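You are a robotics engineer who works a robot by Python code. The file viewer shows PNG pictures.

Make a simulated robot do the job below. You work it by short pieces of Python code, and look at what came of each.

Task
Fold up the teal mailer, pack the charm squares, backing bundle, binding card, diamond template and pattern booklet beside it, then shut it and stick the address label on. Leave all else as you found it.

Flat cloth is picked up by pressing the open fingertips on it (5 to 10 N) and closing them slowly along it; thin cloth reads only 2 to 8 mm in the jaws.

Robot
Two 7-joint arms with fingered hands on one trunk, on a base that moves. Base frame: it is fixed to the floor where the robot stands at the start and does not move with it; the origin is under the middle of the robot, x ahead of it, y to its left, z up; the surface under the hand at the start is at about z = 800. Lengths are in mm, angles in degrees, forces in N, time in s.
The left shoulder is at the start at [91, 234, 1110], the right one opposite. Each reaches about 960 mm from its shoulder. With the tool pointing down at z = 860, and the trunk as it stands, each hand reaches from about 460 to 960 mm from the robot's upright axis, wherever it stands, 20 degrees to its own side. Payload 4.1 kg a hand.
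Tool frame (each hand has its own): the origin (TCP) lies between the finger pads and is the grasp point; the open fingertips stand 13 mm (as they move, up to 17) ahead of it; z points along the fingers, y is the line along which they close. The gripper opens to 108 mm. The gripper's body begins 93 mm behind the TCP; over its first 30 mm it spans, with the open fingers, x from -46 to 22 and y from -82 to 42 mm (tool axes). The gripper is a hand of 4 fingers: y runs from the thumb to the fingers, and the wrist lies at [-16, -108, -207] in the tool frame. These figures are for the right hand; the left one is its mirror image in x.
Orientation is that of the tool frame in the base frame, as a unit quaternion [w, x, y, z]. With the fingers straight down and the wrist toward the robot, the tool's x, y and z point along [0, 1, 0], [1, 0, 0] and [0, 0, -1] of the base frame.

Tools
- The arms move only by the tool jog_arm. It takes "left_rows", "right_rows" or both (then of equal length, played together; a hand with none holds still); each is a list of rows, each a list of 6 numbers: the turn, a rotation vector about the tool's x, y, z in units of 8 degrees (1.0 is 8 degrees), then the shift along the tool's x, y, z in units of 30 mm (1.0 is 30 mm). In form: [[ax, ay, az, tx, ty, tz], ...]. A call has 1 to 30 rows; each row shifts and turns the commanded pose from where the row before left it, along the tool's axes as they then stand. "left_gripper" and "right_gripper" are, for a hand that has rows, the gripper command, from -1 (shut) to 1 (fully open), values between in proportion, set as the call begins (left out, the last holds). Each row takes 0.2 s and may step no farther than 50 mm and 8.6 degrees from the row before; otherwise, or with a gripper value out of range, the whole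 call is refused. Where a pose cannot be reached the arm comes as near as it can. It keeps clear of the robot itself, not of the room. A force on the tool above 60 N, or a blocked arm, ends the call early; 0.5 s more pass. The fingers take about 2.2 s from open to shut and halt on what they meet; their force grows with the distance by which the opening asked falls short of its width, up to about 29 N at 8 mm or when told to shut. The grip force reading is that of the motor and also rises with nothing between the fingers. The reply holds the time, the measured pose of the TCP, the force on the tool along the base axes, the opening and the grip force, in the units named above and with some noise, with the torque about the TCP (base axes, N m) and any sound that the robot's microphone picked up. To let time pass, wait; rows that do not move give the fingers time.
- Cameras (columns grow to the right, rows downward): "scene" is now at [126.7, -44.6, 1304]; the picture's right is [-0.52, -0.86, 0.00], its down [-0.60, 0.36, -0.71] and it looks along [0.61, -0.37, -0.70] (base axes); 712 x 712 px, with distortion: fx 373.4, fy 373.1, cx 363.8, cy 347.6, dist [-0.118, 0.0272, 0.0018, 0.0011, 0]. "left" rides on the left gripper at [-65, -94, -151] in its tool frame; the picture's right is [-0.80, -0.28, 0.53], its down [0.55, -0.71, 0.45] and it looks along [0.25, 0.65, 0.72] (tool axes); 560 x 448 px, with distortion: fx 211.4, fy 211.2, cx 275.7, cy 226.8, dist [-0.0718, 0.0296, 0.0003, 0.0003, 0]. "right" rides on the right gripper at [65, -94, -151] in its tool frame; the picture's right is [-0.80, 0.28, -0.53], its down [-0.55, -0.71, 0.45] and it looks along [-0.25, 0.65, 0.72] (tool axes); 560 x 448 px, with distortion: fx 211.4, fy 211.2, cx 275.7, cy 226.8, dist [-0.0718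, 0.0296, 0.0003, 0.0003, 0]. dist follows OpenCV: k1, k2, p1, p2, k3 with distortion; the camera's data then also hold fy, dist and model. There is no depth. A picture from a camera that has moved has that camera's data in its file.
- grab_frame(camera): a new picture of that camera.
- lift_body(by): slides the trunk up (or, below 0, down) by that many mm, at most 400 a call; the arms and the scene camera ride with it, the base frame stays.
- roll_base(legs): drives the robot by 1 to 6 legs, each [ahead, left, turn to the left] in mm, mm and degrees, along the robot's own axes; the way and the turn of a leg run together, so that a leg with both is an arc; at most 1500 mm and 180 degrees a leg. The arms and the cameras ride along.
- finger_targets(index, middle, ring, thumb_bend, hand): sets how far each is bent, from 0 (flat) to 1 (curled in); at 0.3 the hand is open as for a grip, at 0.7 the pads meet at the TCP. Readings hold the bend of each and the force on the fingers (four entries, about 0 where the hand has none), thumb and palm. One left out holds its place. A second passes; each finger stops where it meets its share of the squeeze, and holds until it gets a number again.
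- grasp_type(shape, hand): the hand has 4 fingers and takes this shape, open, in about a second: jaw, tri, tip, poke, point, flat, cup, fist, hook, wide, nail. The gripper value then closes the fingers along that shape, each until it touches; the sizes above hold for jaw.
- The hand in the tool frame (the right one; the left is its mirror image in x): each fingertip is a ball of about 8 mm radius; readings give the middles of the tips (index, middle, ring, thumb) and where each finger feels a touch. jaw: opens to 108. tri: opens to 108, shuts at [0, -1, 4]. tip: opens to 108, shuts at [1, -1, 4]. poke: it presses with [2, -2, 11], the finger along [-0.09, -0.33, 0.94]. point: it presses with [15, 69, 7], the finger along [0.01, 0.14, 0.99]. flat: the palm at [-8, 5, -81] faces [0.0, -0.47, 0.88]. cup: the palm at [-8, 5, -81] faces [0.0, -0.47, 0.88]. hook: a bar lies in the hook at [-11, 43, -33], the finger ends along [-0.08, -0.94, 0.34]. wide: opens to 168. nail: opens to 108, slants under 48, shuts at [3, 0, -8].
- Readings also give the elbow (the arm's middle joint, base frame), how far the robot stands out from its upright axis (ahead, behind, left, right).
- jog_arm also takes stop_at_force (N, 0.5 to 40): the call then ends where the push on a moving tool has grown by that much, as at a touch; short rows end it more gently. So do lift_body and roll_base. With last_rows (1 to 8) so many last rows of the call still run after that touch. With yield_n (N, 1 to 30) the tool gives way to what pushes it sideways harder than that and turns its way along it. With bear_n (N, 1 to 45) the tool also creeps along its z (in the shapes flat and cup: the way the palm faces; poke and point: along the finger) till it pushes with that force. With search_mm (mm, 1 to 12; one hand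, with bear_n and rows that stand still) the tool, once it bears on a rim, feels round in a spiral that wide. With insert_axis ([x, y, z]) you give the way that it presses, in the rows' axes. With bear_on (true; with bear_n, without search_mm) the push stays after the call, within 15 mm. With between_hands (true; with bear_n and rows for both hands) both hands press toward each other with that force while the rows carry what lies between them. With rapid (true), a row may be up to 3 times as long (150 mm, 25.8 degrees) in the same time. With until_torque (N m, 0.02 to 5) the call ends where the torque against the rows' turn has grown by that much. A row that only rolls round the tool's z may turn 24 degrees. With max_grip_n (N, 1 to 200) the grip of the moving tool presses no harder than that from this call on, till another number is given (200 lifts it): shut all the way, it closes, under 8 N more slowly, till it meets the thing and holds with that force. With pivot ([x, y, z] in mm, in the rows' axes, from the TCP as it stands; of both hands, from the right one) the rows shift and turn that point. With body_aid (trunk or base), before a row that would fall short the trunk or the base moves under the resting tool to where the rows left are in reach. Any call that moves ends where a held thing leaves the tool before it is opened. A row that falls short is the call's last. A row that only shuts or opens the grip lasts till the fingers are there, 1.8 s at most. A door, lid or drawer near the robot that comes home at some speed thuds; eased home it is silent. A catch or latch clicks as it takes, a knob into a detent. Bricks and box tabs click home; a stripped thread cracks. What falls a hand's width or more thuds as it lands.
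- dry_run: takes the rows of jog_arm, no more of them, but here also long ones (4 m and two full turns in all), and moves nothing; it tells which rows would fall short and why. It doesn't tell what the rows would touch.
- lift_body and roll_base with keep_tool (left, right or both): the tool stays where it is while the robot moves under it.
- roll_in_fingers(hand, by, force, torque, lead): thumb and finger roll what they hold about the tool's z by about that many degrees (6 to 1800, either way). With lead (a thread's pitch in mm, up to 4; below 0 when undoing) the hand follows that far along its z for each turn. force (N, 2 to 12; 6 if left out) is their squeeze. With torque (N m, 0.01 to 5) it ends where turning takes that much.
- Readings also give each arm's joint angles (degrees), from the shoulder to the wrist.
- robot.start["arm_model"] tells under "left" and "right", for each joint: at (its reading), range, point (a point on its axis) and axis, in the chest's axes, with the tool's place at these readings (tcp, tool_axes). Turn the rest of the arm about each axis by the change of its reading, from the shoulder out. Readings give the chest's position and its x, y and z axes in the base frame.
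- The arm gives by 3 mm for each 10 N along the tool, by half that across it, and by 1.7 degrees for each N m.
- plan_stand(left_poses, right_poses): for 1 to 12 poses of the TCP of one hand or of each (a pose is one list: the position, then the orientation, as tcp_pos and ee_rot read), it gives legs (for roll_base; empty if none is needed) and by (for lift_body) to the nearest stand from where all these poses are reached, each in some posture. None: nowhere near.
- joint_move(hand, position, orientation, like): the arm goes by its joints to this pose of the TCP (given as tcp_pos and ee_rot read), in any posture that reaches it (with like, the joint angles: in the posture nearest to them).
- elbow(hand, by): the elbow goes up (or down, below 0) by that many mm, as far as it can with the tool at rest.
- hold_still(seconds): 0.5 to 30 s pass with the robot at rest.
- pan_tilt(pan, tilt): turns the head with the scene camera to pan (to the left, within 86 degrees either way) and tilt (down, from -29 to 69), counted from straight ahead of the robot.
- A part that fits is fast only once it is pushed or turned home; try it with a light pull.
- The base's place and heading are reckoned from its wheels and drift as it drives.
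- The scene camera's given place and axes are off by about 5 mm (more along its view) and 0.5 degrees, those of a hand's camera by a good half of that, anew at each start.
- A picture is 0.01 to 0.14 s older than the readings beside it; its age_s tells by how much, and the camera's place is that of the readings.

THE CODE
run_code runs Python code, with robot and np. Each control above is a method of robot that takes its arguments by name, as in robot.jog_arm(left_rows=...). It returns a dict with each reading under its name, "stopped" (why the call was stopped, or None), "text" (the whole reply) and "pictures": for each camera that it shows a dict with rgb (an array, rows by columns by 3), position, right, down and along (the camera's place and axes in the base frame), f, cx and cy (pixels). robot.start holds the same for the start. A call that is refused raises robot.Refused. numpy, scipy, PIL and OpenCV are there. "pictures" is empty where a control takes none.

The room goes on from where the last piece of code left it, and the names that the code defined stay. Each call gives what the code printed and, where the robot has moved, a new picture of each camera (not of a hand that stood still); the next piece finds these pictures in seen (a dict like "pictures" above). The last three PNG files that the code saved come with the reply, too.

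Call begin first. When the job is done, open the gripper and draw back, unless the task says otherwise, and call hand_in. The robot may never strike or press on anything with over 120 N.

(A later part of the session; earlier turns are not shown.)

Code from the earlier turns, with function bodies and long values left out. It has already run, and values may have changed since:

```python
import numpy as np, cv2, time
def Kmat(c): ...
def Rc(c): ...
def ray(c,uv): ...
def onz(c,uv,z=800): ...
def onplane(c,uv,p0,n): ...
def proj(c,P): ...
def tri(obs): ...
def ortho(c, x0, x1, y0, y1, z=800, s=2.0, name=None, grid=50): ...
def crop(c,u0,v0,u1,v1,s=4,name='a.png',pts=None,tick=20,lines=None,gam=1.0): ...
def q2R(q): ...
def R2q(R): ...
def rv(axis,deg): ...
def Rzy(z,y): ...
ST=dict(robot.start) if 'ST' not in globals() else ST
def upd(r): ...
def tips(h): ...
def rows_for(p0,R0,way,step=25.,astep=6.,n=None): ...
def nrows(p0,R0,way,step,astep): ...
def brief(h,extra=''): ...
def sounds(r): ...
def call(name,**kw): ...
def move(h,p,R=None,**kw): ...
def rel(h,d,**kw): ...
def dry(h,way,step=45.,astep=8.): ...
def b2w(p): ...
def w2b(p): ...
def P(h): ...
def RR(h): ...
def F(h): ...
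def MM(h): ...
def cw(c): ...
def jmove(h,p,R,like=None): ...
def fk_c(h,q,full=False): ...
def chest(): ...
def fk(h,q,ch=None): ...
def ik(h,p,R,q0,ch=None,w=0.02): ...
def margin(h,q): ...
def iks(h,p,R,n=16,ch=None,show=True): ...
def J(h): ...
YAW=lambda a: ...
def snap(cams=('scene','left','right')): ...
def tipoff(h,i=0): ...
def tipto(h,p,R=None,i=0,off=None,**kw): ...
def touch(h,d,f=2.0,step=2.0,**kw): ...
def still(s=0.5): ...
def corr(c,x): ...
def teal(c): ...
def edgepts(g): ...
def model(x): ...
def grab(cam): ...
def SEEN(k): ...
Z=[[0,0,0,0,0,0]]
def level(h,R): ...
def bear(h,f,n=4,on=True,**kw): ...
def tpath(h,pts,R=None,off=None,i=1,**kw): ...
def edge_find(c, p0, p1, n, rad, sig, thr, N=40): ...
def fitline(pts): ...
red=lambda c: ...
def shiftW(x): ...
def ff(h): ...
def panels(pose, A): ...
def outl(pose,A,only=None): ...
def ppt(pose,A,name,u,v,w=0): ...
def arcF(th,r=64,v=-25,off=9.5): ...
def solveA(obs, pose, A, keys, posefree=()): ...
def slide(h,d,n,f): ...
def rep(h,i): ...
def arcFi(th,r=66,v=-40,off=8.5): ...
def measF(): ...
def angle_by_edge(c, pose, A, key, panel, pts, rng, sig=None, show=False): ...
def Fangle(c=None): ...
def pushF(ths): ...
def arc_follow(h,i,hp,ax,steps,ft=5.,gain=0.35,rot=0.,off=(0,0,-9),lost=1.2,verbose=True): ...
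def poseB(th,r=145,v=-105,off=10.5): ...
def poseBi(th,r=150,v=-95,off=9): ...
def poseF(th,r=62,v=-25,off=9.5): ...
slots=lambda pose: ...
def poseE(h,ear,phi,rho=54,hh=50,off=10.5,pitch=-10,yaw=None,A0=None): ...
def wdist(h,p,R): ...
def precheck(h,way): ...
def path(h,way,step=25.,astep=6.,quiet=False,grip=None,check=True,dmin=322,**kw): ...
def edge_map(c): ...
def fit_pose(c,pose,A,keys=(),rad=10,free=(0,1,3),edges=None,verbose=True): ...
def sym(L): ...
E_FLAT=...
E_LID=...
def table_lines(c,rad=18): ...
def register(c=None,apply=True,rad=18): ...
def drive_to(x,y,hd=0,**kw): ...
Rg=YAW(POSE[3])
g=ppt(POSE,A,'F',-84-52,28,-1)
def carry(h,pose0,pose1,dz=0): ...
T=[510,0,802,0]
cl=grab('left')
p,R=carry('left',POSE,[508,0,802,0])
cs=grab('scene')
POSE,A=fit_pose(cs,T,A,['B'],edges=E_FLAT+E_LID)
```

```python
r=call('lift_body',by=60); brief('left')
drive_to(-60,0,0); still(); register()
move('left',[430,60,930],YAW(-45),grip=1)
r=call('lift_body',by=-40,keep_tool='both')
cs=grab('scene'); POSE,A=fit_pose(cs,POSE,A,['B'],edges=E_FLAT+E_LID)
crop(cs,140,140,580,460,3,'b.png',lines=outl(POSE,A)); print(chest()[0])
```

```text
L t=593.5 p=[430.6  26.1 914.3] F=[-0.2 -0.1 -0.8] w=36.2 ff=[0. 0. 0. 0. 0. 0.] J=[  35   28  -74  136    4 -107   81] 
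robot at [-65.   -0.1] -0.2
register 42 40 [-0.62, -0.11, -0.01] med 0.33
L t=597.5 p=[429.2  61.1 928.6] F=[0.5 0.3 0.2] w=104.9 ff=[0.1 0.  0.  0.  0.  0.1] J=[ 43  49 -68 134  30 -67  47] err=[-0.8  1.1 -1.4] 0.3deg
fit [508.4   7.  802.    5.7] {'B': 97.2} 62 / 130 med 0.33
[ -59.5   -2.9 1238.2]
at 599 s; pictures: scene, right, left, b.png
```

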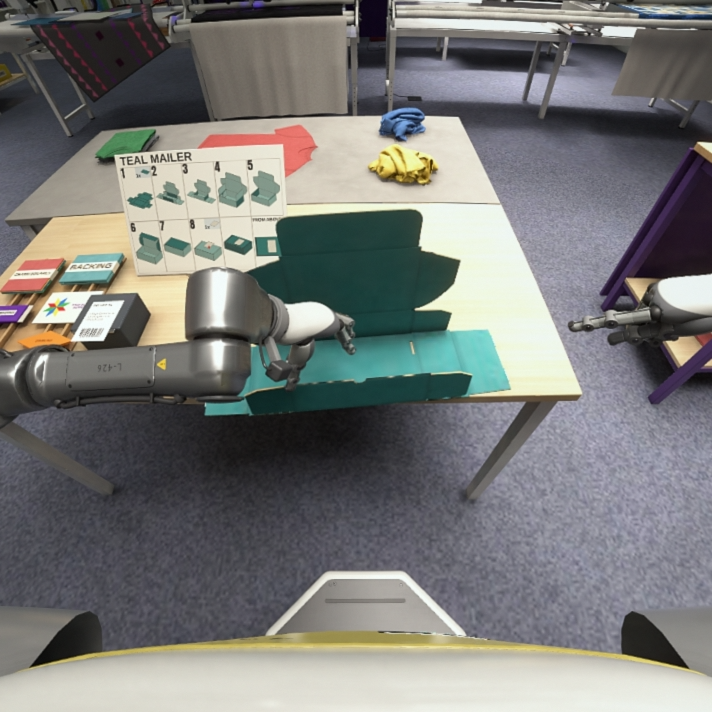

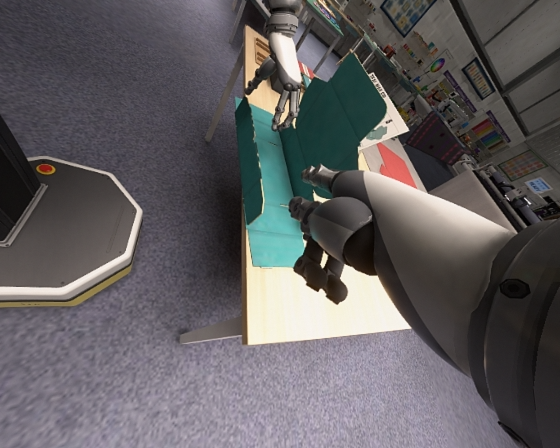

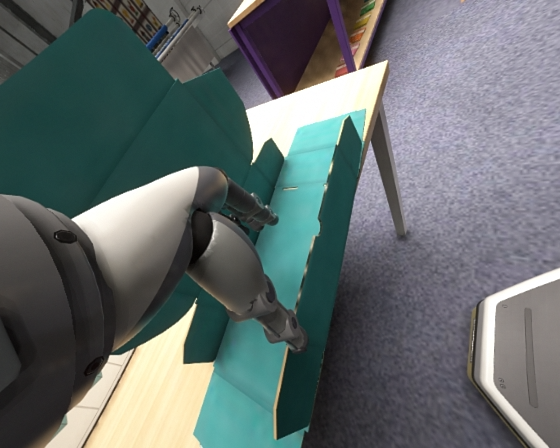

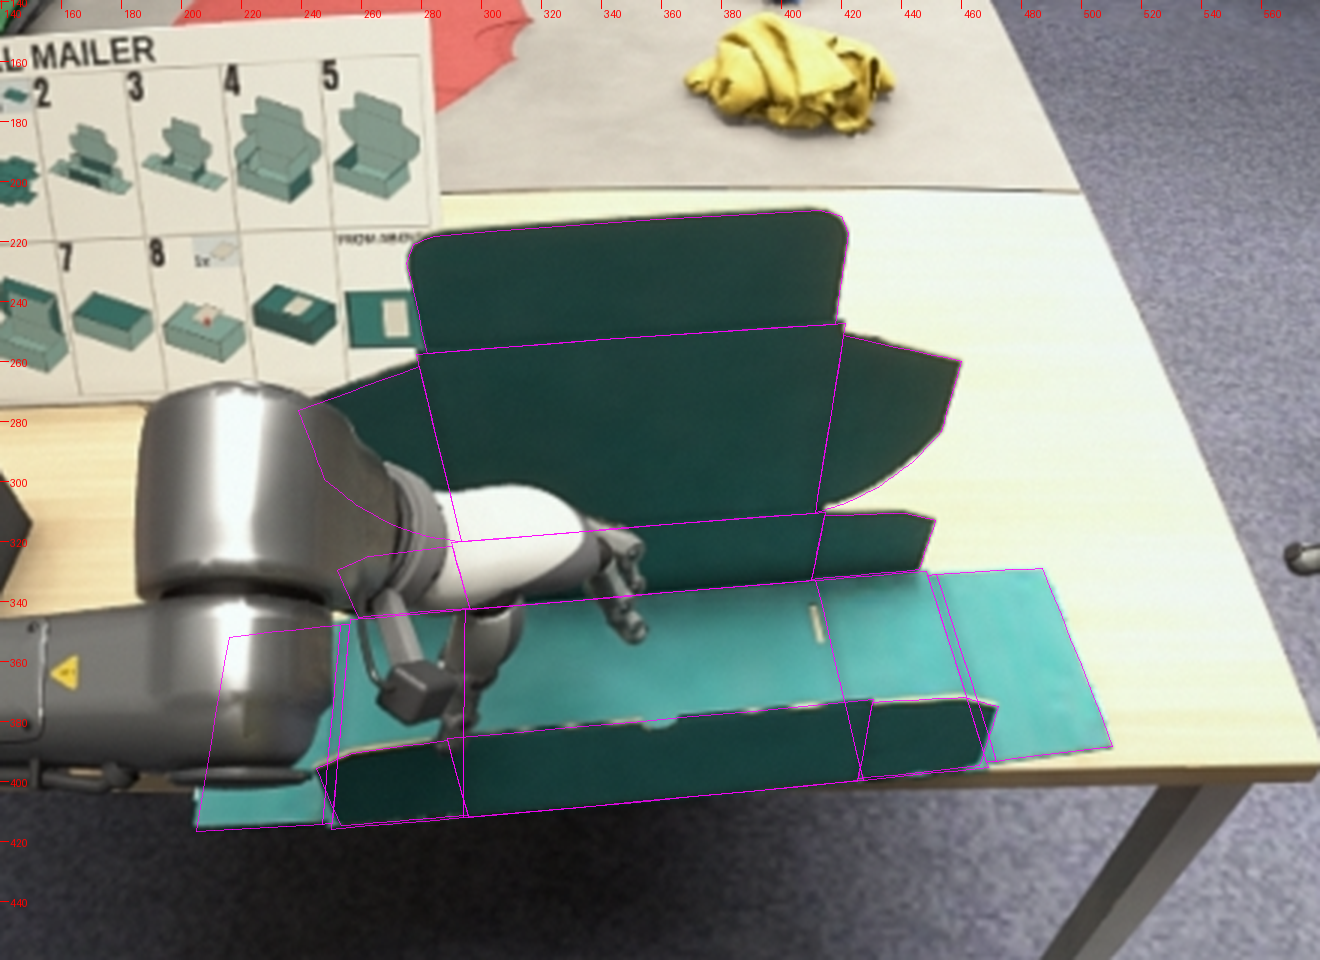

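```python
src=r'''
def B2W(u,v,w=0): return ppt(POSE,{},'base',u,v,w)
def Rb(): return rv([0,0,1],POSE[3])
def holdpose(h,u,v,tilt=0,w=8.5,dy=7.5):
    # index and thumb tips level, their line along v through u; tilt>0 leans the hand toward the front wall
    s=1 if h=='left' else -1; t=np.array(ST[h+'_fingertips']); d=t[0]-t[3]
    R=YAW(-s*(90-dy))@rv([1,0,0],-np.degrees(np.arctan2(d[2],d[1])))
    R=Rb()@rv([0,1,0],-tilt)@R
    return B2W(u,v,w)-R@((t[0]+t[3])/2),R
def lean(h,da,f=None):
    t=tips(h); ax=(t[3]-t[0])*(1 if h=='left' else -1); ax[2]=0; c=(t[0]+t[3])/2
    Q=rv(ax,-da); kw={} if f is None else dict(bear_n=f,bear_on=True)
    rows=rows_for(P(h),RR(h),[(c+Q@(P(h)-c),Q@RR(h))],step=5,astep=2)
    r=call('jog_arm',**{h+'_rows':rows},**kw); brief(h)
'''
exec(src); open('/workdir/h9.py','a').write(src)
p,R=holdpose('left',-36,15,6,16)
move('left',p+[0,0,100],R); move('left',p,R,step=12); bear('left',14); print(tips('left'),ST['left_touch'])
lean('left',10,14)
cl=grab('left');cs=grab('scene'); POSE,A=fit_pose(cs,POSE,A,['B'],edges=E_FLAT+E_LID)
crop(cl,150,0,560,448,2.3,'a.png',lines=[outl(POSE,{'F':a},['F'])[0][1:3] for a in(80,85,90,95)]+outl(POSE,{},['base']),tick=50)
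```

```text
L t=600.3 p=[472.5  15.  921.6] F=[-0.1 -0.8  0.5] w=104.9 ff=[0.  0.  0.1 0.1 0.  0. ] J=[ 58  49 -71 125  55 -51  12] err=[ 1.  -0.2 -0.4] 0.4deg
L t=602.5 p=[472.2  15.2 822.6] F=[ 0.4 -0.1  0.3] w=104.9 ff=[0.1 0.  0.1 0.  0.1 0. ] J=[ 49  44 -75 116  47 -44   7] err=[0.6 0.  0.6] 0.3deg
L t=603.8 p=[472.7  13.4 811.5] F=[-2.4 -0.2 13.8] w=107.3 ff=[1.  4.3 0.1 0.  8.2 0.1] J=[ 48  43 -76 114  46 -44   7] 
[[478.3 -48.1 809.5]
 [494.9 -44.2 810.5]
 [512.3 -41.9 815.4]
 [466.2  76.3 809.3]] [[-9.5, 59.8, 9.9], [3.8, 63.0, 11.8], None, [7.3, -65.3, 7.1]]
L t=605.3 p=[471.4  15.5 812. ] F=[-2.3 -0.5 13.3] w=106.8 ff=[ 1.2  0.   0.1  0.  12.9  0.1] J=[ 43  42 -74 117  30 -47   9] 
fit [510.3   7.1 802.    5.2] {'B': 97.6} 59 / 130 med 0.17
at 605 s; pictures: scene, left, a.png
```

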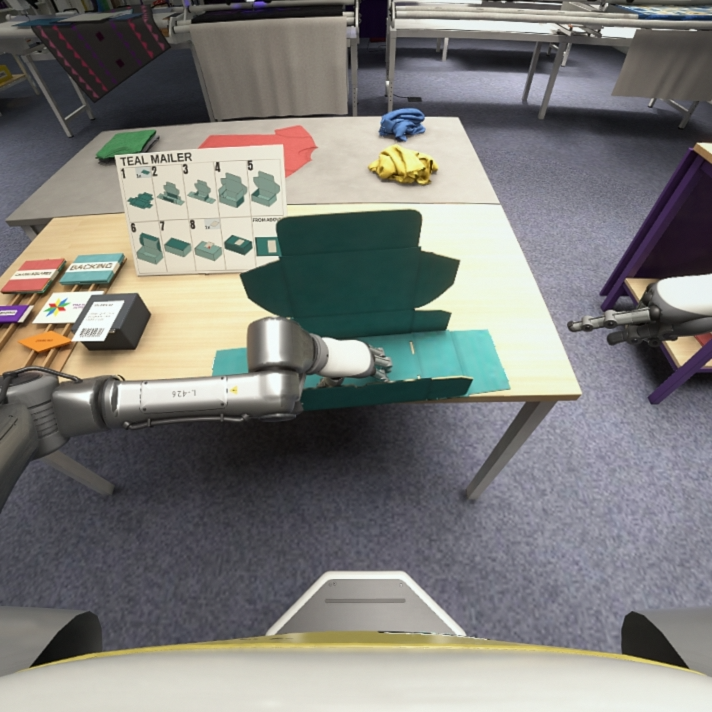

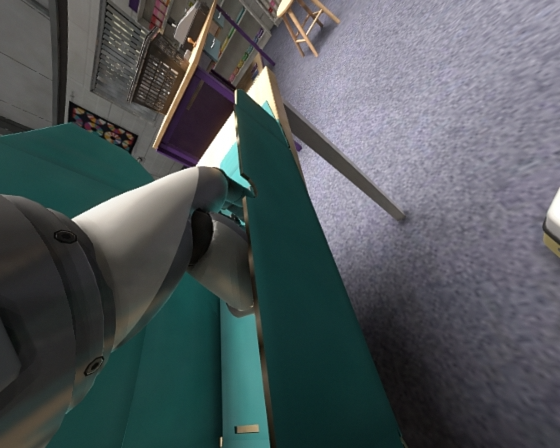

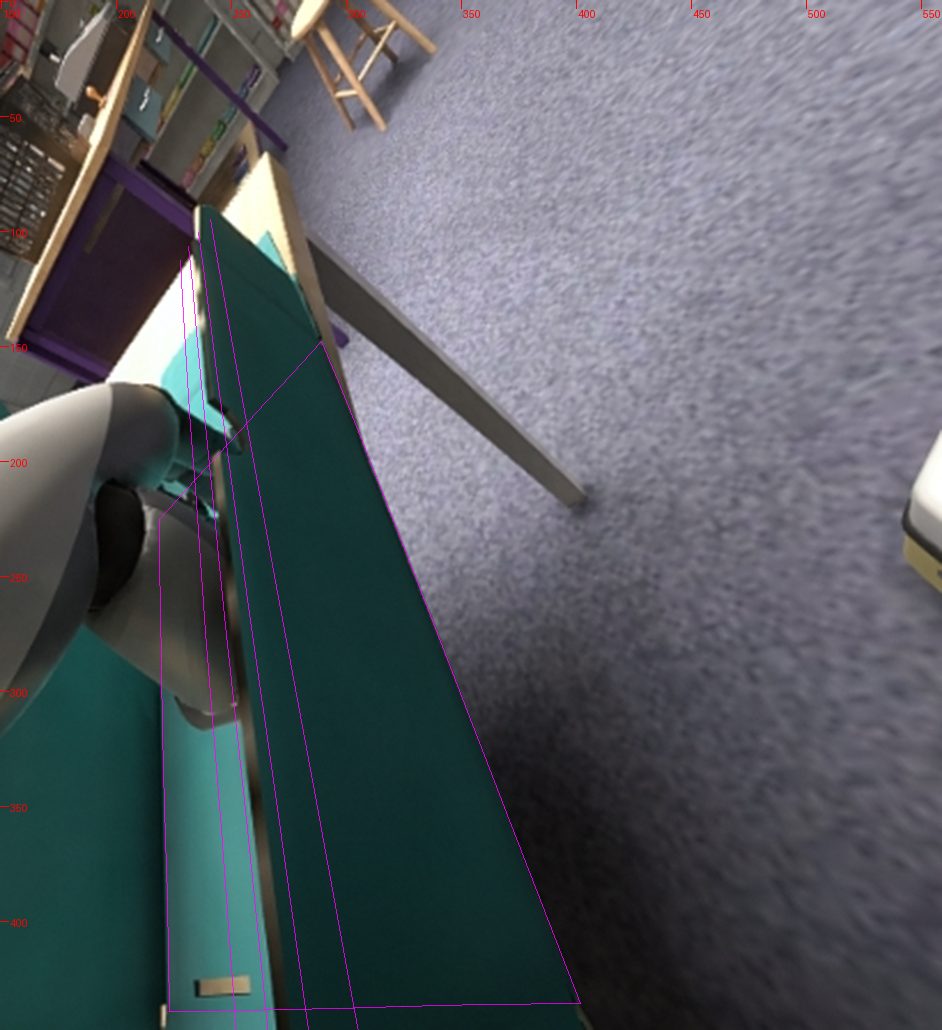

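```python
lean('left',3,14)
r=call('jog_arm',left_rows=[[1.5/8,0,0,0,0,0]]+Z*3,bear_n=14,bear_on=True); brief('left'); print(ST['left_touch'])
A['F']=86
def fold_ear(h,ear,angs,lim=3.5,**kw):
    for t in angs:
        r=path(h,[poseE(h,ear,t,**kw)],step=5,astep=3,quiet=True,stop_at_force=lim); print(t,tips(h)[0],F(h),ff(h))
        if r['stopped'] or ff(h).max()>lim: return False
    return True
kw=dict(rho=58,hh=42)
p,R=poseE('right','eFR',-25,**kw)
path('right',[(p+[0,-60,50],R),(p,R)],step=20)
ok=fold_ear('right','eFR',[-5,10,25,40],**kw)
cl=grab('left');cs=grab('scene'); A['eFR']=40
crop(cs,360,310,540,440,5,'a.png',lines=outl(POSE,A,['F','eFR','oR']))
```

```text
L t=606.2 p=[471.5  15.2 812.3] F=[-0.1  0.2 16.5] w=106.8 ff=[ 4.7  0.1  0.   0.  11.3  0. ] J=[ 41  42 -74 118  25 -47   9] 
L t=607.4 p=[473.2  13.2 813.2] F=[ 0.9  0.1 15.5] w=104.1 ff=[8.2 0.1 0.  0.  7.3 0.1] J=[ 41  41 -74 118  25 -48  10] 
[[-12.3, 62.2, 9.7], None, None, [4.3, -67.0, 9.1]]
R t=610.9 p=[ 368.8 -264.7  798.3] F=[-0.  -1.1 -0.3] w=37.1 ff=[0.  0.  0.1 0.1 0.1 0. ] J=[ -8  38  -8 128  64 -68 -34] err=[-0.6  1.7  1.4] 0.2deg
-5 [ 425.8 -182.5  841.5] [-0.5 -0.5  0.7] [0. 0. 0. 0. 0. 0.]
10 [ 438.3 -180.9  842.5] [-2.  -0.  -0.7] [0.6 0.  0.  0.1 0.1 0.1]
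25 [ 455.6 -182.2  846.9] [-1.7 -0.4 -0.4] [1.  0.  0.  0.  0.1 0. ]
40 [ 467.6 -173.   845. ] [-1.1 -1.   0.9] [1.1 0.  0.1 0.1 0.  0. ]
at 617 s; pictures: scene, right, left, a.png
```

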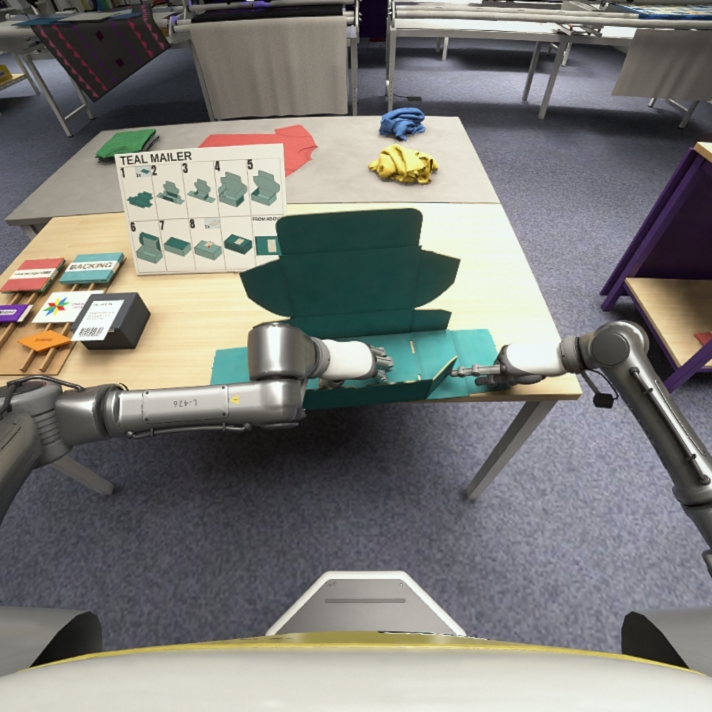

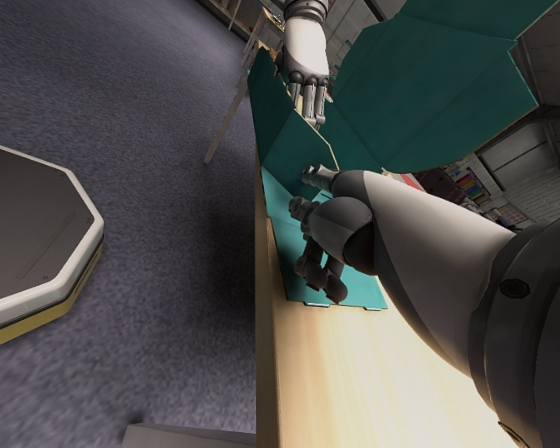

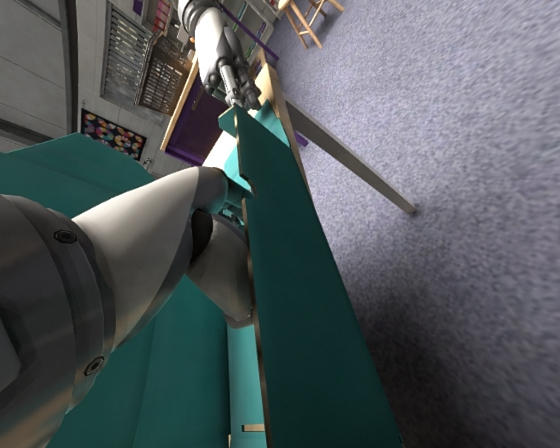

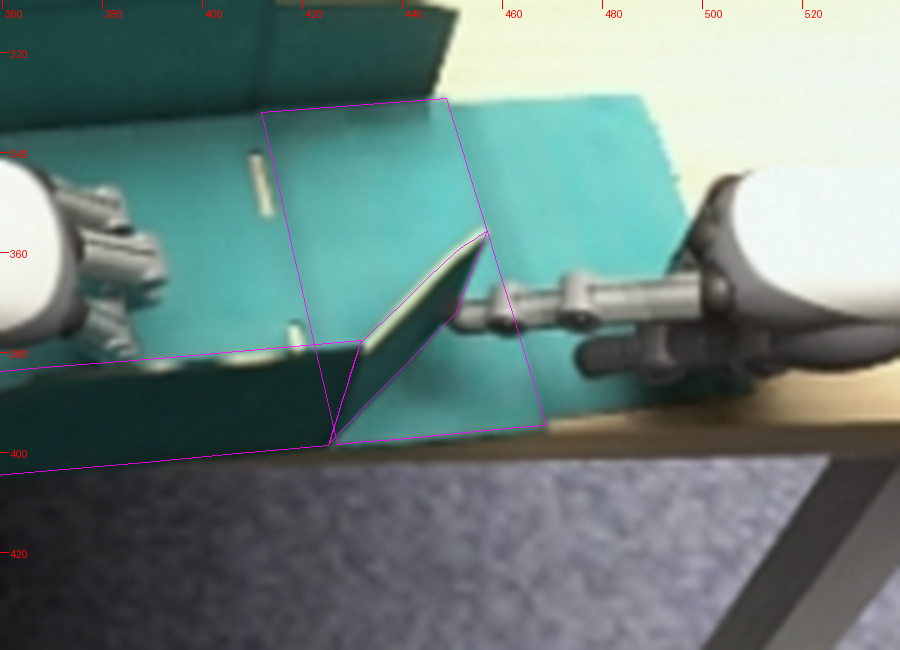

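```python
ok=fold_ear('right','eFR',[60,80,100,118,133],**kw)
cs=grab('scene'); A['eFR']=133
crop(cs,360,310,540,440,5,'a.png',lines=outl(POSE,A,['F','eFR','oR']))
still(0.5)
def unfold(h,ear,top,**kw):
    p,R=poseE(h,ear,top-20,**kw); s=1 if h=='left' else -1
    path(h,[(p,R),(p+Rb()@np.array([0,s*55,0]),R)],step=8,check=False); still(1)
unfold('right','eFR',133,**kw)
cs=grab('scene'); A['eFR']=90
crop(cs,360,310,540,440,5,'b.png',lines=outl(POSE,A,['F','eFR','oR']))
```

```text
60 [ 485.8 -157.   845.6] [-0.7  0.3 -0.8] [0.8 0.  0.  0.  0.  0.1]
80 [ 491.3 -140.   847.7] [ 0.  -1.2  0.1] [0.7 0.  0.  0.  0.1 0. ]
100 [ 494.  -118.9  850.3] [-0.3 -0.1 -0.3] [0.7 0.  0.  0.1 0.  0. ]
118 [ 489.6 -100.4  846. ] [-0.   0.1  0. ] [0.8 0.  0.  0.1 0.  0. ]
133 [481.9 -88.6 847.8] [ 1.2 -0.3 -1.2] [1.1 0.1 0.  0.  0.  0. ]
R t=629.6 p=[ 513.6 -258.3  804. ] F=[ 0.6 -1.1  0.5] w=36.9 ff=[0.  0.1 0.  0.  0.1 0. ] J=[ 25  39 -17  92  89 -86 -67] err=[ 0.1 -0.1  0.2] 0.5deg
at 631 s; pictures: scene, right, a.png, b.png
```

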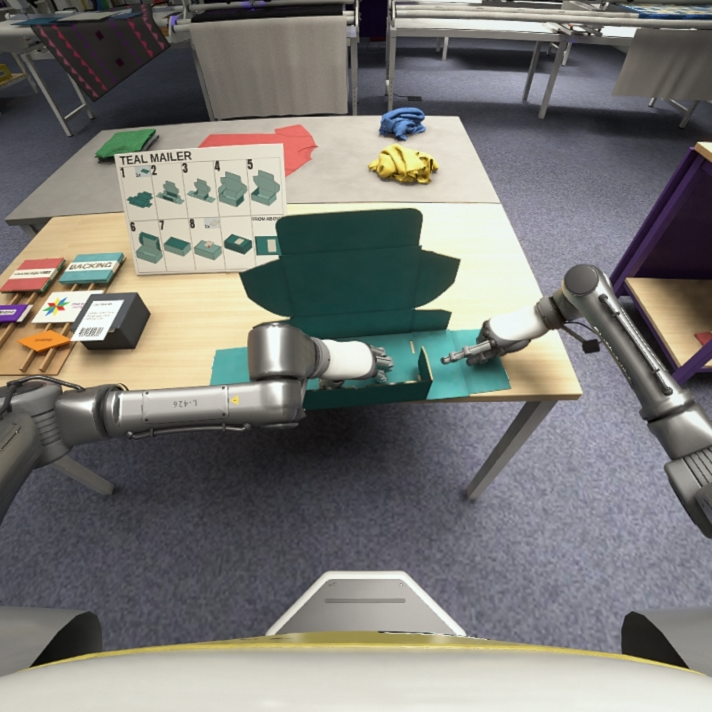

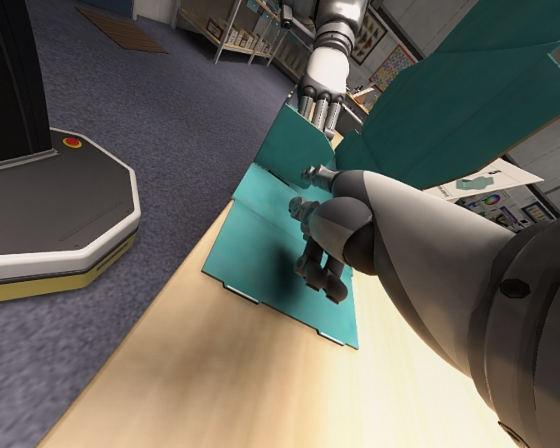

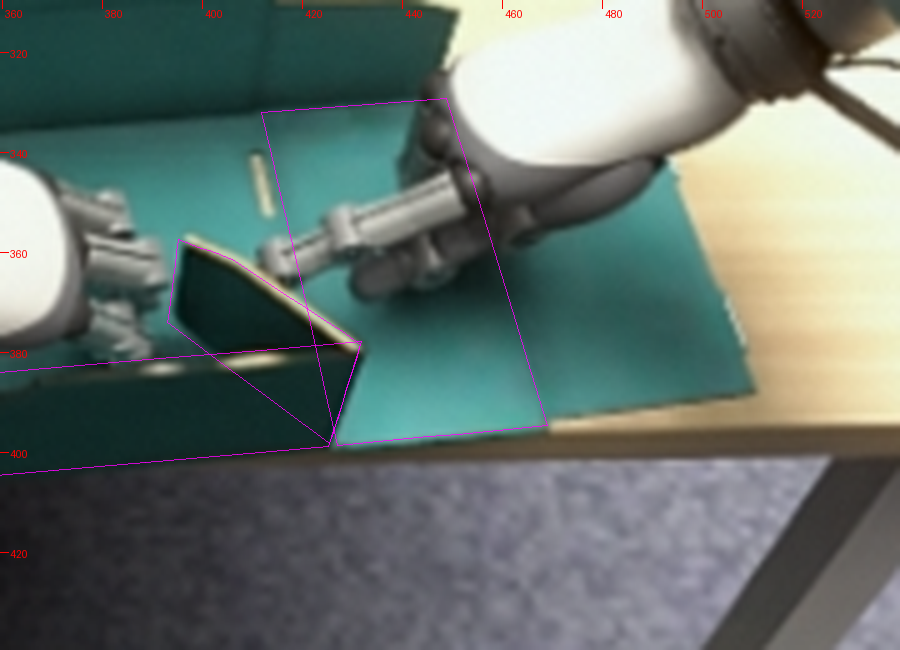

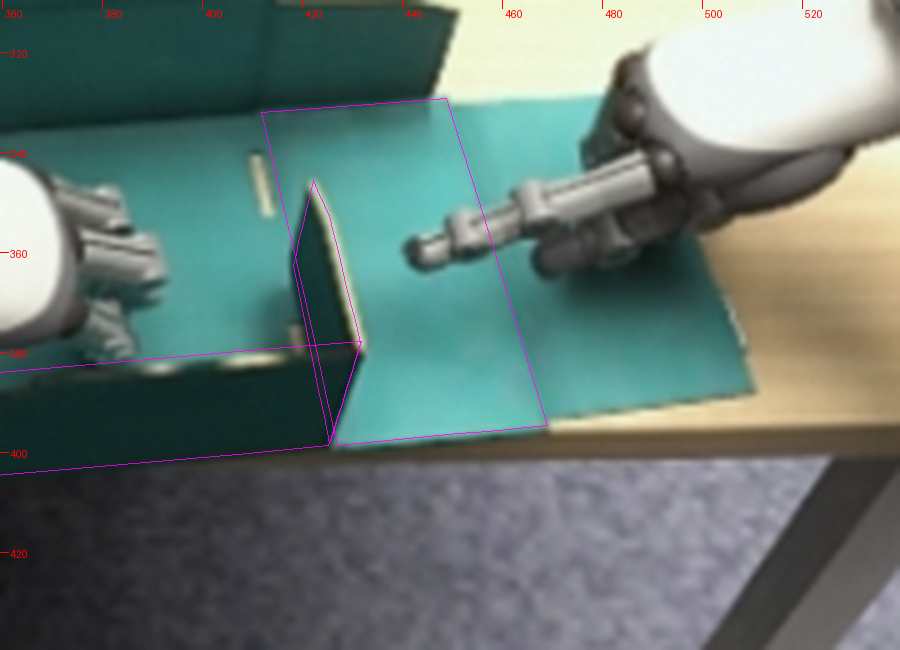

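```python
A['eFR']=91
rel('right',[0,-90,60],step=20)
lean('left',-17); rel('left',[0,0,22],step=8)
drive_to(50,0,0,keep_tool='both'); still(); register()
cs=grab('scene'); POSE,A=fit_pose(cs,POSE,A,['B'],edges=E_FLAT+E_LID)
p,R=holdpose('left',8,15,0,16)
move('left',p+[0,0,8],R,step=10); move('left',p,R,step=10); bear('left',14)
def balance(h,f=14,n=2):
    for k in range(n):
        a=ff(h); d=a[4]-a[:3].sum()
        if abs(d)<0.45*f: break
        r=call('jog_arm',**{h+'_rows':[[np.clip(d/f,-1,1)*1.3/8,0,0,0,0,0]]+Z*3},bear_n=f,bear_on=True)
    brief(h)
lean('left',-11,14); balance('left',14,3)
cs=grab('scene'); POSE,A=fit_pose(cs,POSE,dict(A,B=88),['B'],edges=E_FLAT+E_LID)
cr=grab('right')
crop(cs,160,150,580,470,3,'b.png',lines=outl(POSE,A))
crop(cr,100,0,560,400,2.3,'a.png',lines=outl(POSE,A),tick=50)
```

```text
R t=634.3 p=[ 512.8 -348.3  865.8] F=[-0.9 -0.3 -0.5] w=36.9 ff=[0. 0. 0. 0. 0. 0.] J=[ 26  47 -10  90  97 -93 -70] err=[-0.8 -0.   1.9] 0.0deg
L t=636.6 p=[475.1  13.7 813.7] F=[ 3.2  1.3 15. ] w=99.2 ff=[5.9 2.8 0.  0.  5.4 0. ] J=[ 50  43 -75 113  53 -44   5] 
L t=637.7 p=[472.6  14.7 828.7] F=[-0.5  0.3 -0.3] w=104.4 ff=[0.  0.  0.1 0.  0.  0.1] J=[ 52  44 -74 115  54 -46   6] err=[-2.5  1.  -7. ] 0.0deg
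robot at [51.7 -3.5] 0.2
register 10 31 [0.42, -0.63, -0.08] med 0.26
fit [509.3   6.5 802.    5.5] {'B': 96.9} 58 / 130 med 0.17
L t=642.5 p=[516.8  24.  828.6] F=[ 0.1 -1.2 -0.8] w=104.4 ff=[0.  0.  0.  0.1 0.  0.1] J=[ 46  46 -74 126  47 -50  13] err=[ 0.8  1.4 -0.3] 0.4deg
L t=643.1 p=[514.5  21.6 822.3] F=[1.3 0.3 0.1] w=104.4 ff=[0.1 0.1 0.  0.1 0.  0.1] J=[ 45  46 -75 125  47 -49  12] err=[-1.5 -0.9  1.4] 0.4deg
L t=644.3 p=[514.6  20.3 812.9] F=[-3.2  1.4 15.4] w=104.0 ff=[ 0.  10.6  0.   0.   4.4  0. ] J=[ 44  46 -75 124  46 -48  11] 
L t=646.0 p=[518.7  21.2 816.7] F=[-0.7  5.1 15.7] w=105.2 ff=[ 0.  16.3  0.1  0.1  0.   0. ] J=[ 49  46 -75 120  65 -44   5] 
L t=648.3 p=[517.5  20.  815.1] F=[-1.2  1.2 12.7] w=103.7 ff=[0.  8.1 0.1 0.  4.8 0.1] J=[ 48  47 -74 120  65 -44   5] 
fit [509.6   6.8 802.    5.4] {'B': 92.8} 68 / 130 med 0.36
at 648 s; pictures: scene, right, left, b.png, a.png
```

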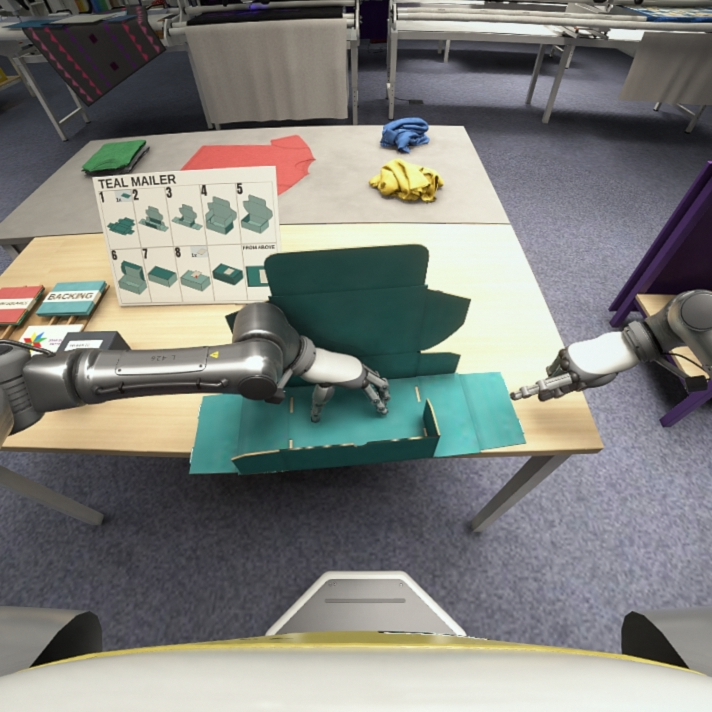

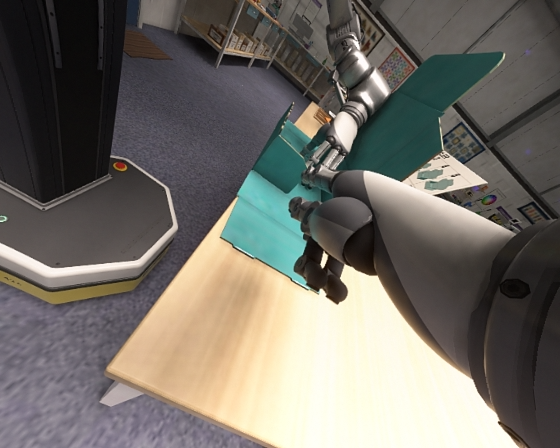

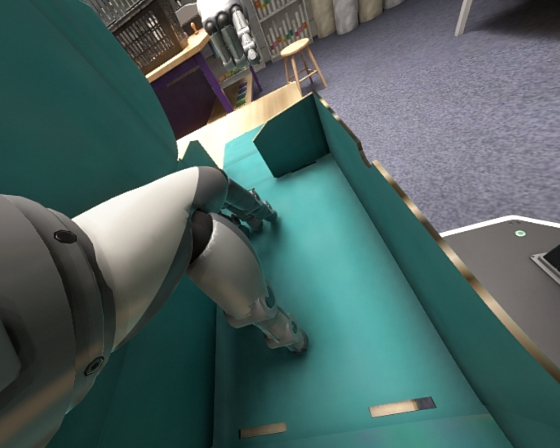

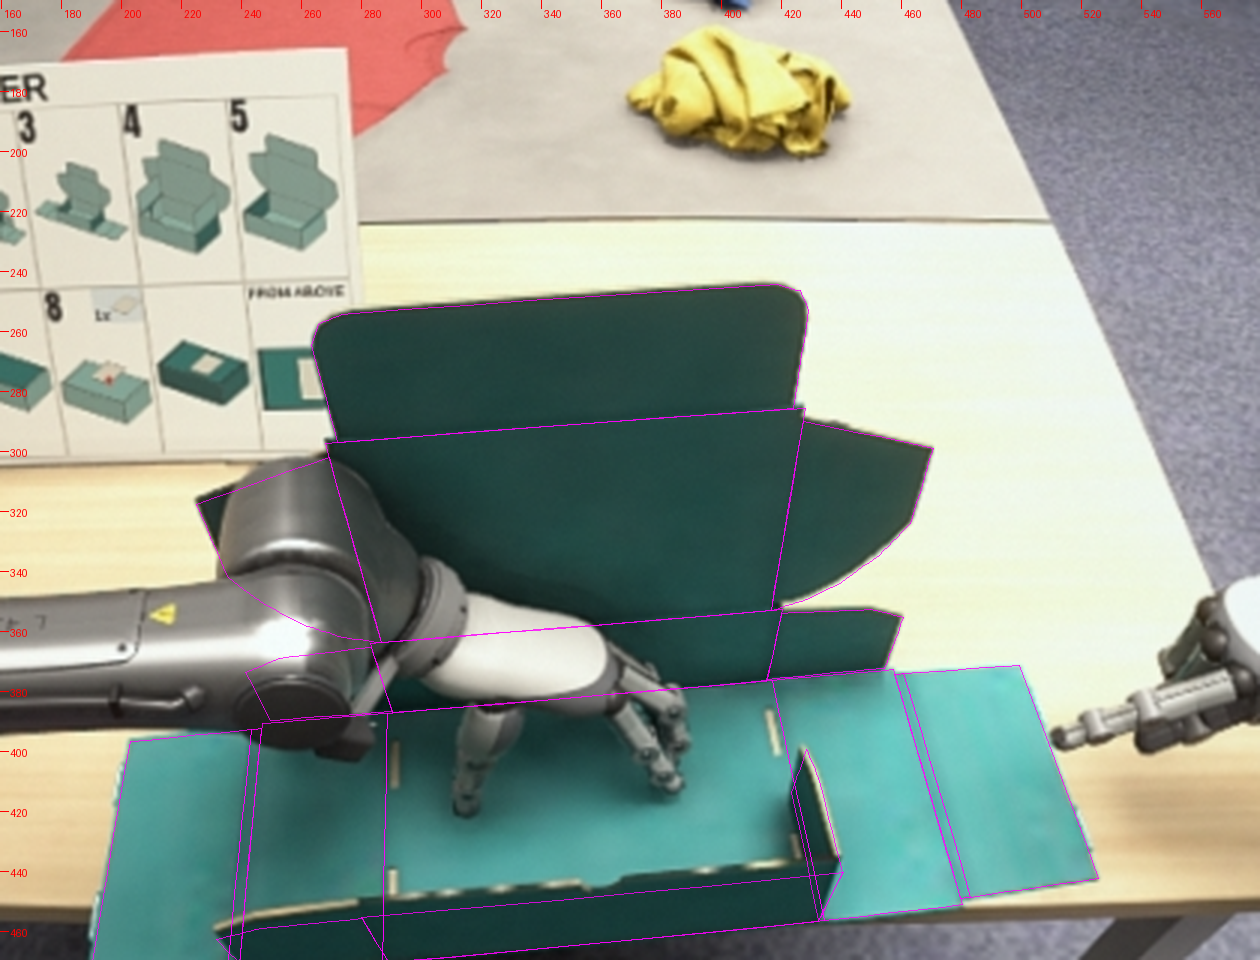

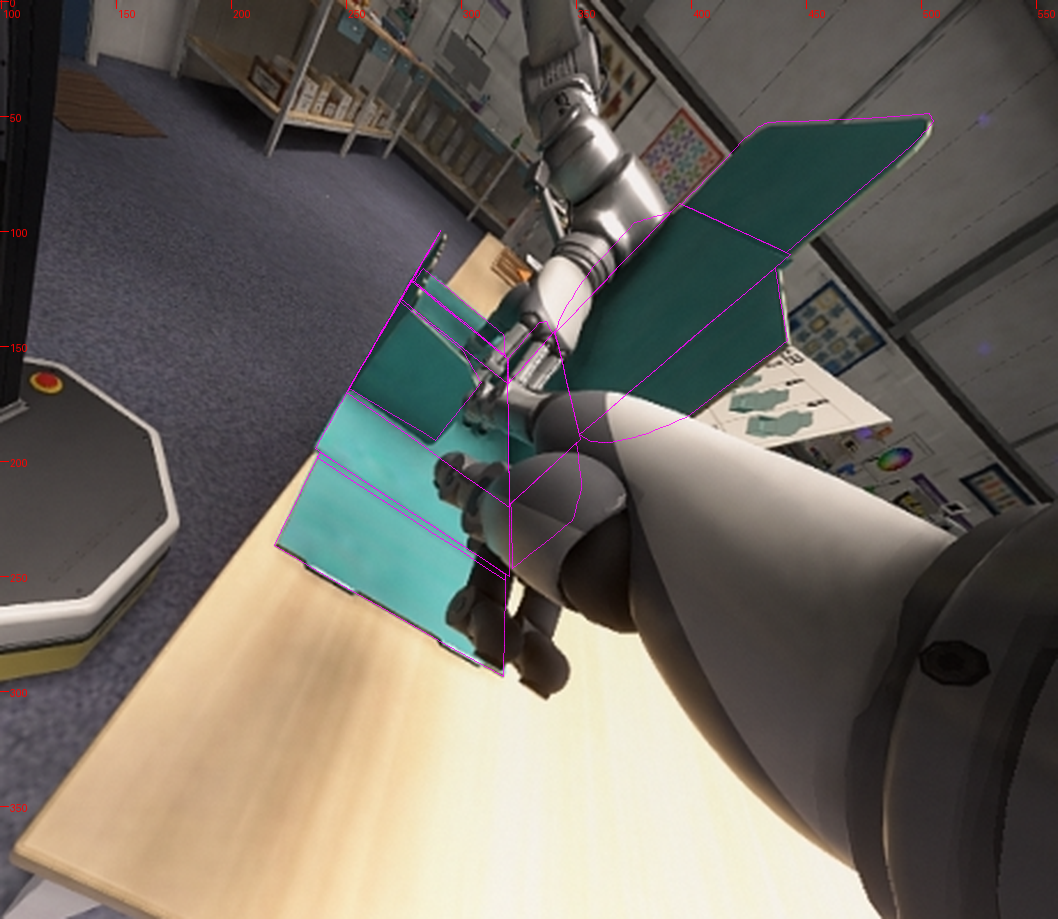

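```python
A['F']=91
lean('left',-7.5,14); balance('left',14,3)
cs=grab('scene'); POSE,A=fit_pose(cs,POSE,dict(A,B=86),['B'],edges=E_FLAT+E_LID)
assert A['B']<88
kw=dict(rho=58,hh=36,pitch=-10)
p,R=poseE('right','eBR',-25,**kw)
path('right',[(p+[0,-70,30],R),(p,R)],step=15)
ok=fold_ear('right','eBR',[-5,10,25,40],**kw)
cs=grab('scene'); A['eBR']=40
crop(cs,360,310,560,470,5,'a.png',lines=outl(POSE,A,['B','eBR','oR','wR']))
```

```text
L t=649.6 p=[519.7  21.  817.4] F=[ 1.3  1.5 16.5] w=102.3 ff=[0.  8.6 3.6 0.  3.8 0. ] J=[ 50  46 -74 116  78 -43  -1] 
L t=650.7 p=[519.6  20.8 817.5] F=[ 0.   1.4 15.2] w=102.5 ff=[0.1 4.  6.1 0.  5.5 0. ] J=[ 50  46 -74 116  79 -43  -1] 
fit [509.7   6.9 802.    5.4] {'B': 84.8} 92 / 130 med 0.18
R t=655.0 p=[ 690.5 -242.4  792.5] F=[ 0.4  0.4 -0.3] w=36.9 ff=[0.1 0.1 0.1 0.  0.  0. ] J=[ 42  32 -23  64  90 -96 -88] err=[-0.2 -0.7  1.3] 0.2deg
-5 [ 628.9 -163.7  834.9] [0.2 0.1 0.5] [0.  0.1 0.  0.  0.  0. ]
10 [ 615.8 -167.3  838.4] [-0.4 -0.4 -0.4] [0.7 0.1 0.1 0.  0.1 0. ]
25 [ 599.9 -162.9  838.4] [ 1.5 -0.3 -0.6] [1.2 0.  0.1 0.  0.  0. ]
40 [ 584.8 -163.7  842. ] [ 0.4 -1.3  0. ] [1.1 0.1 0.  0.1 0.  0.1]
at 660 s; pictures: scene, right, left, a.png
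```

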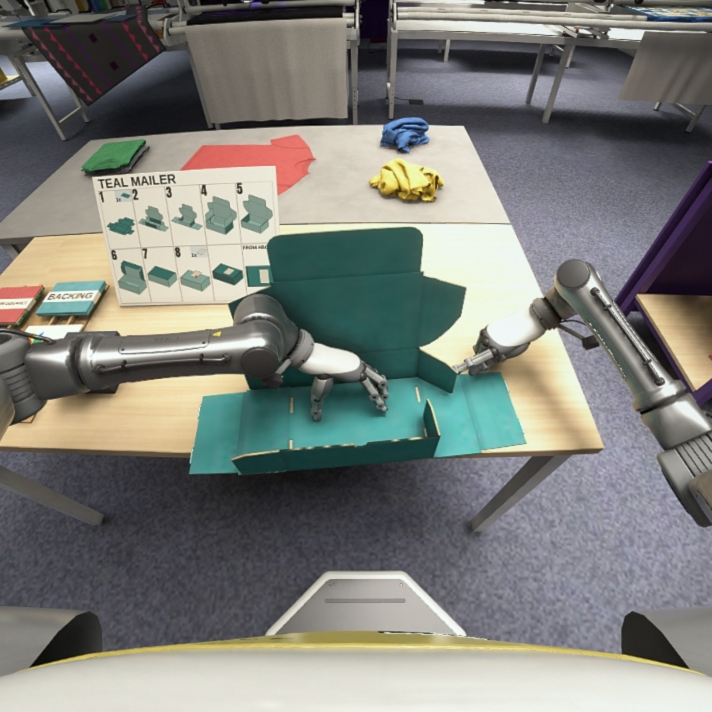

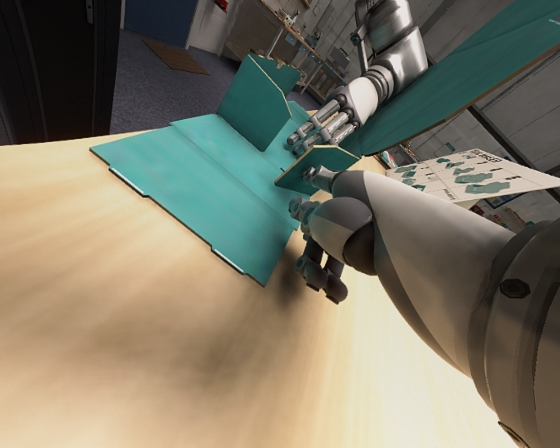

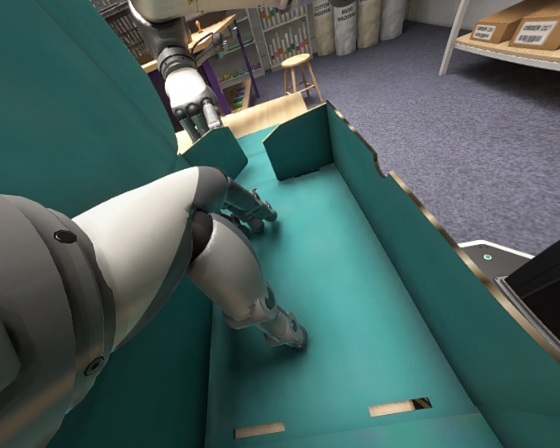

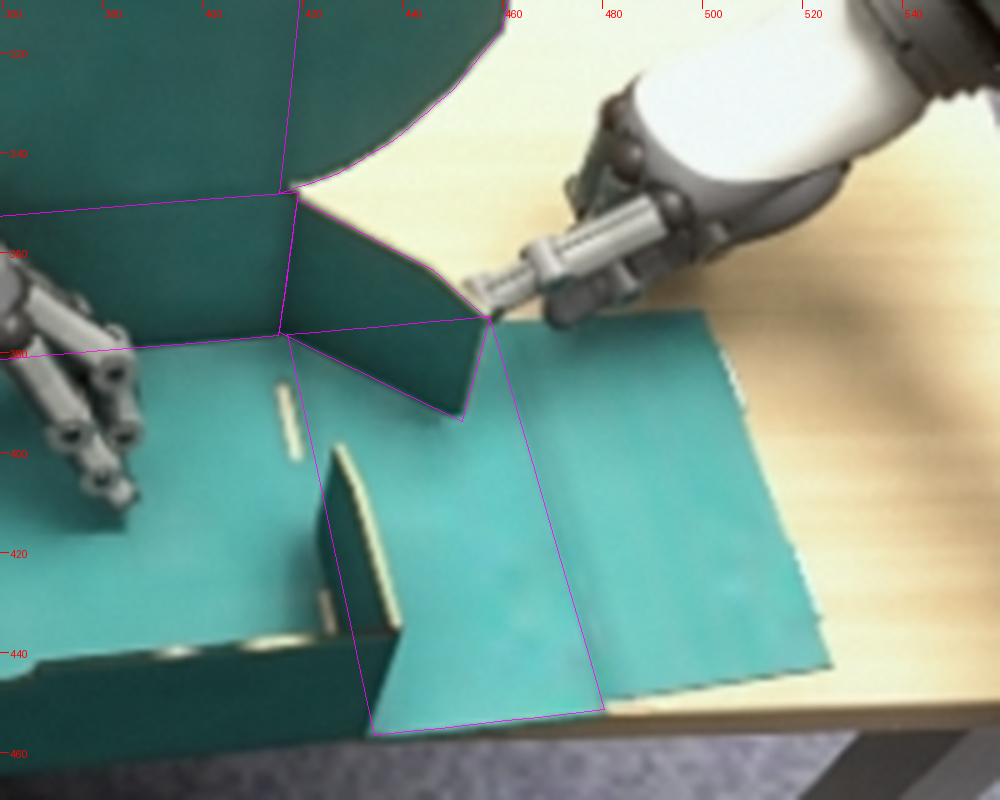

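```python
ok=fold_ear('right','eBR',[60,80,100,118,133],**kw); still(0.5)
unfold('right','eBR',133,**kw)
rel('right',[-20,-70,110],step=20)
lean('left',18); rel('left',[0,0,22],step=8)
still(1)
cs=grab('scene'); A['eBR']=90; POSE,A=fit_pose(cs,POSE,dict(A,B=91),['B'],edges=E_FLAT+E_LID)
crop(cs,180,220,560,490,3.3,'a.png',lines=outl(POSE,A))
```

```text
60 [ 563.6 -150.4  843.2] [ 0.7 -0.6 -0.1] [1.  0.  0.1 0.  0.  0.1]
80 [ 554.6 -134.   840.2] [-1.1 -1.  -0.4] [1.  0.1 0.  0.  0.  0. ]
100 [ 551.5 -116.3  844.1] [ 0.4 -1.1 -0.8] [0.9 0.1 0.  0.1 0.1 0. ]
118 [549.3 -93.8 842.3] [ 0.3 -1.1  0.7] [0.8 0.1 0.1 0.  0.  0. ]
133 [556.3 -82.  844. ] [-0.9 -0.1 -0.3] [0.8 0.1 0.  0.  0.  0. ]
R t=672.8 p=[ 572.8 -254.   800.1] F=[-0.4  0.   0.4] w=37.1 ff=[0.  0.1 0.  0.  0.  0. ] J=[ 16  41 -15 104  87 -83 -62] err=[ 0.2 -0.9  0.2] 0.2deg
R t=676.3 p=[ 551.4 -322.6  909.1] F=[ 0.1  0.3 -0.9] w=37.1 ff=[0.  0.  0.  0.  0.  0.1] J=[ 15  52  -4 112 100 -90 -56] err=[-0.2  1.2  0. ] 0.0deg
L t=678.4 p=[517.4  20.1 815.1] F=[-1.8 -1.2  7.6] w=102.1 ff=[0.  0.  0.  0.  7.9 0. ] J=[ 43  46 -74 124  46 -47  10] 
L t=679.4 p=[515.5  21.5 834.4] F=[0.3 0.4 1.2] w=105.1 ff=[0. 0. 0. 0. 0. 0.] J=[ 44  48 -73 126  48 -47  11] err=[-1.9  1.4 -2.7] 0.0deg
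fit [509.5   7.2 802.    5.4] {'B': 89.3} 73 / 130 med 0.18
at 680 s; pictures: scene, right, left, a.png
```

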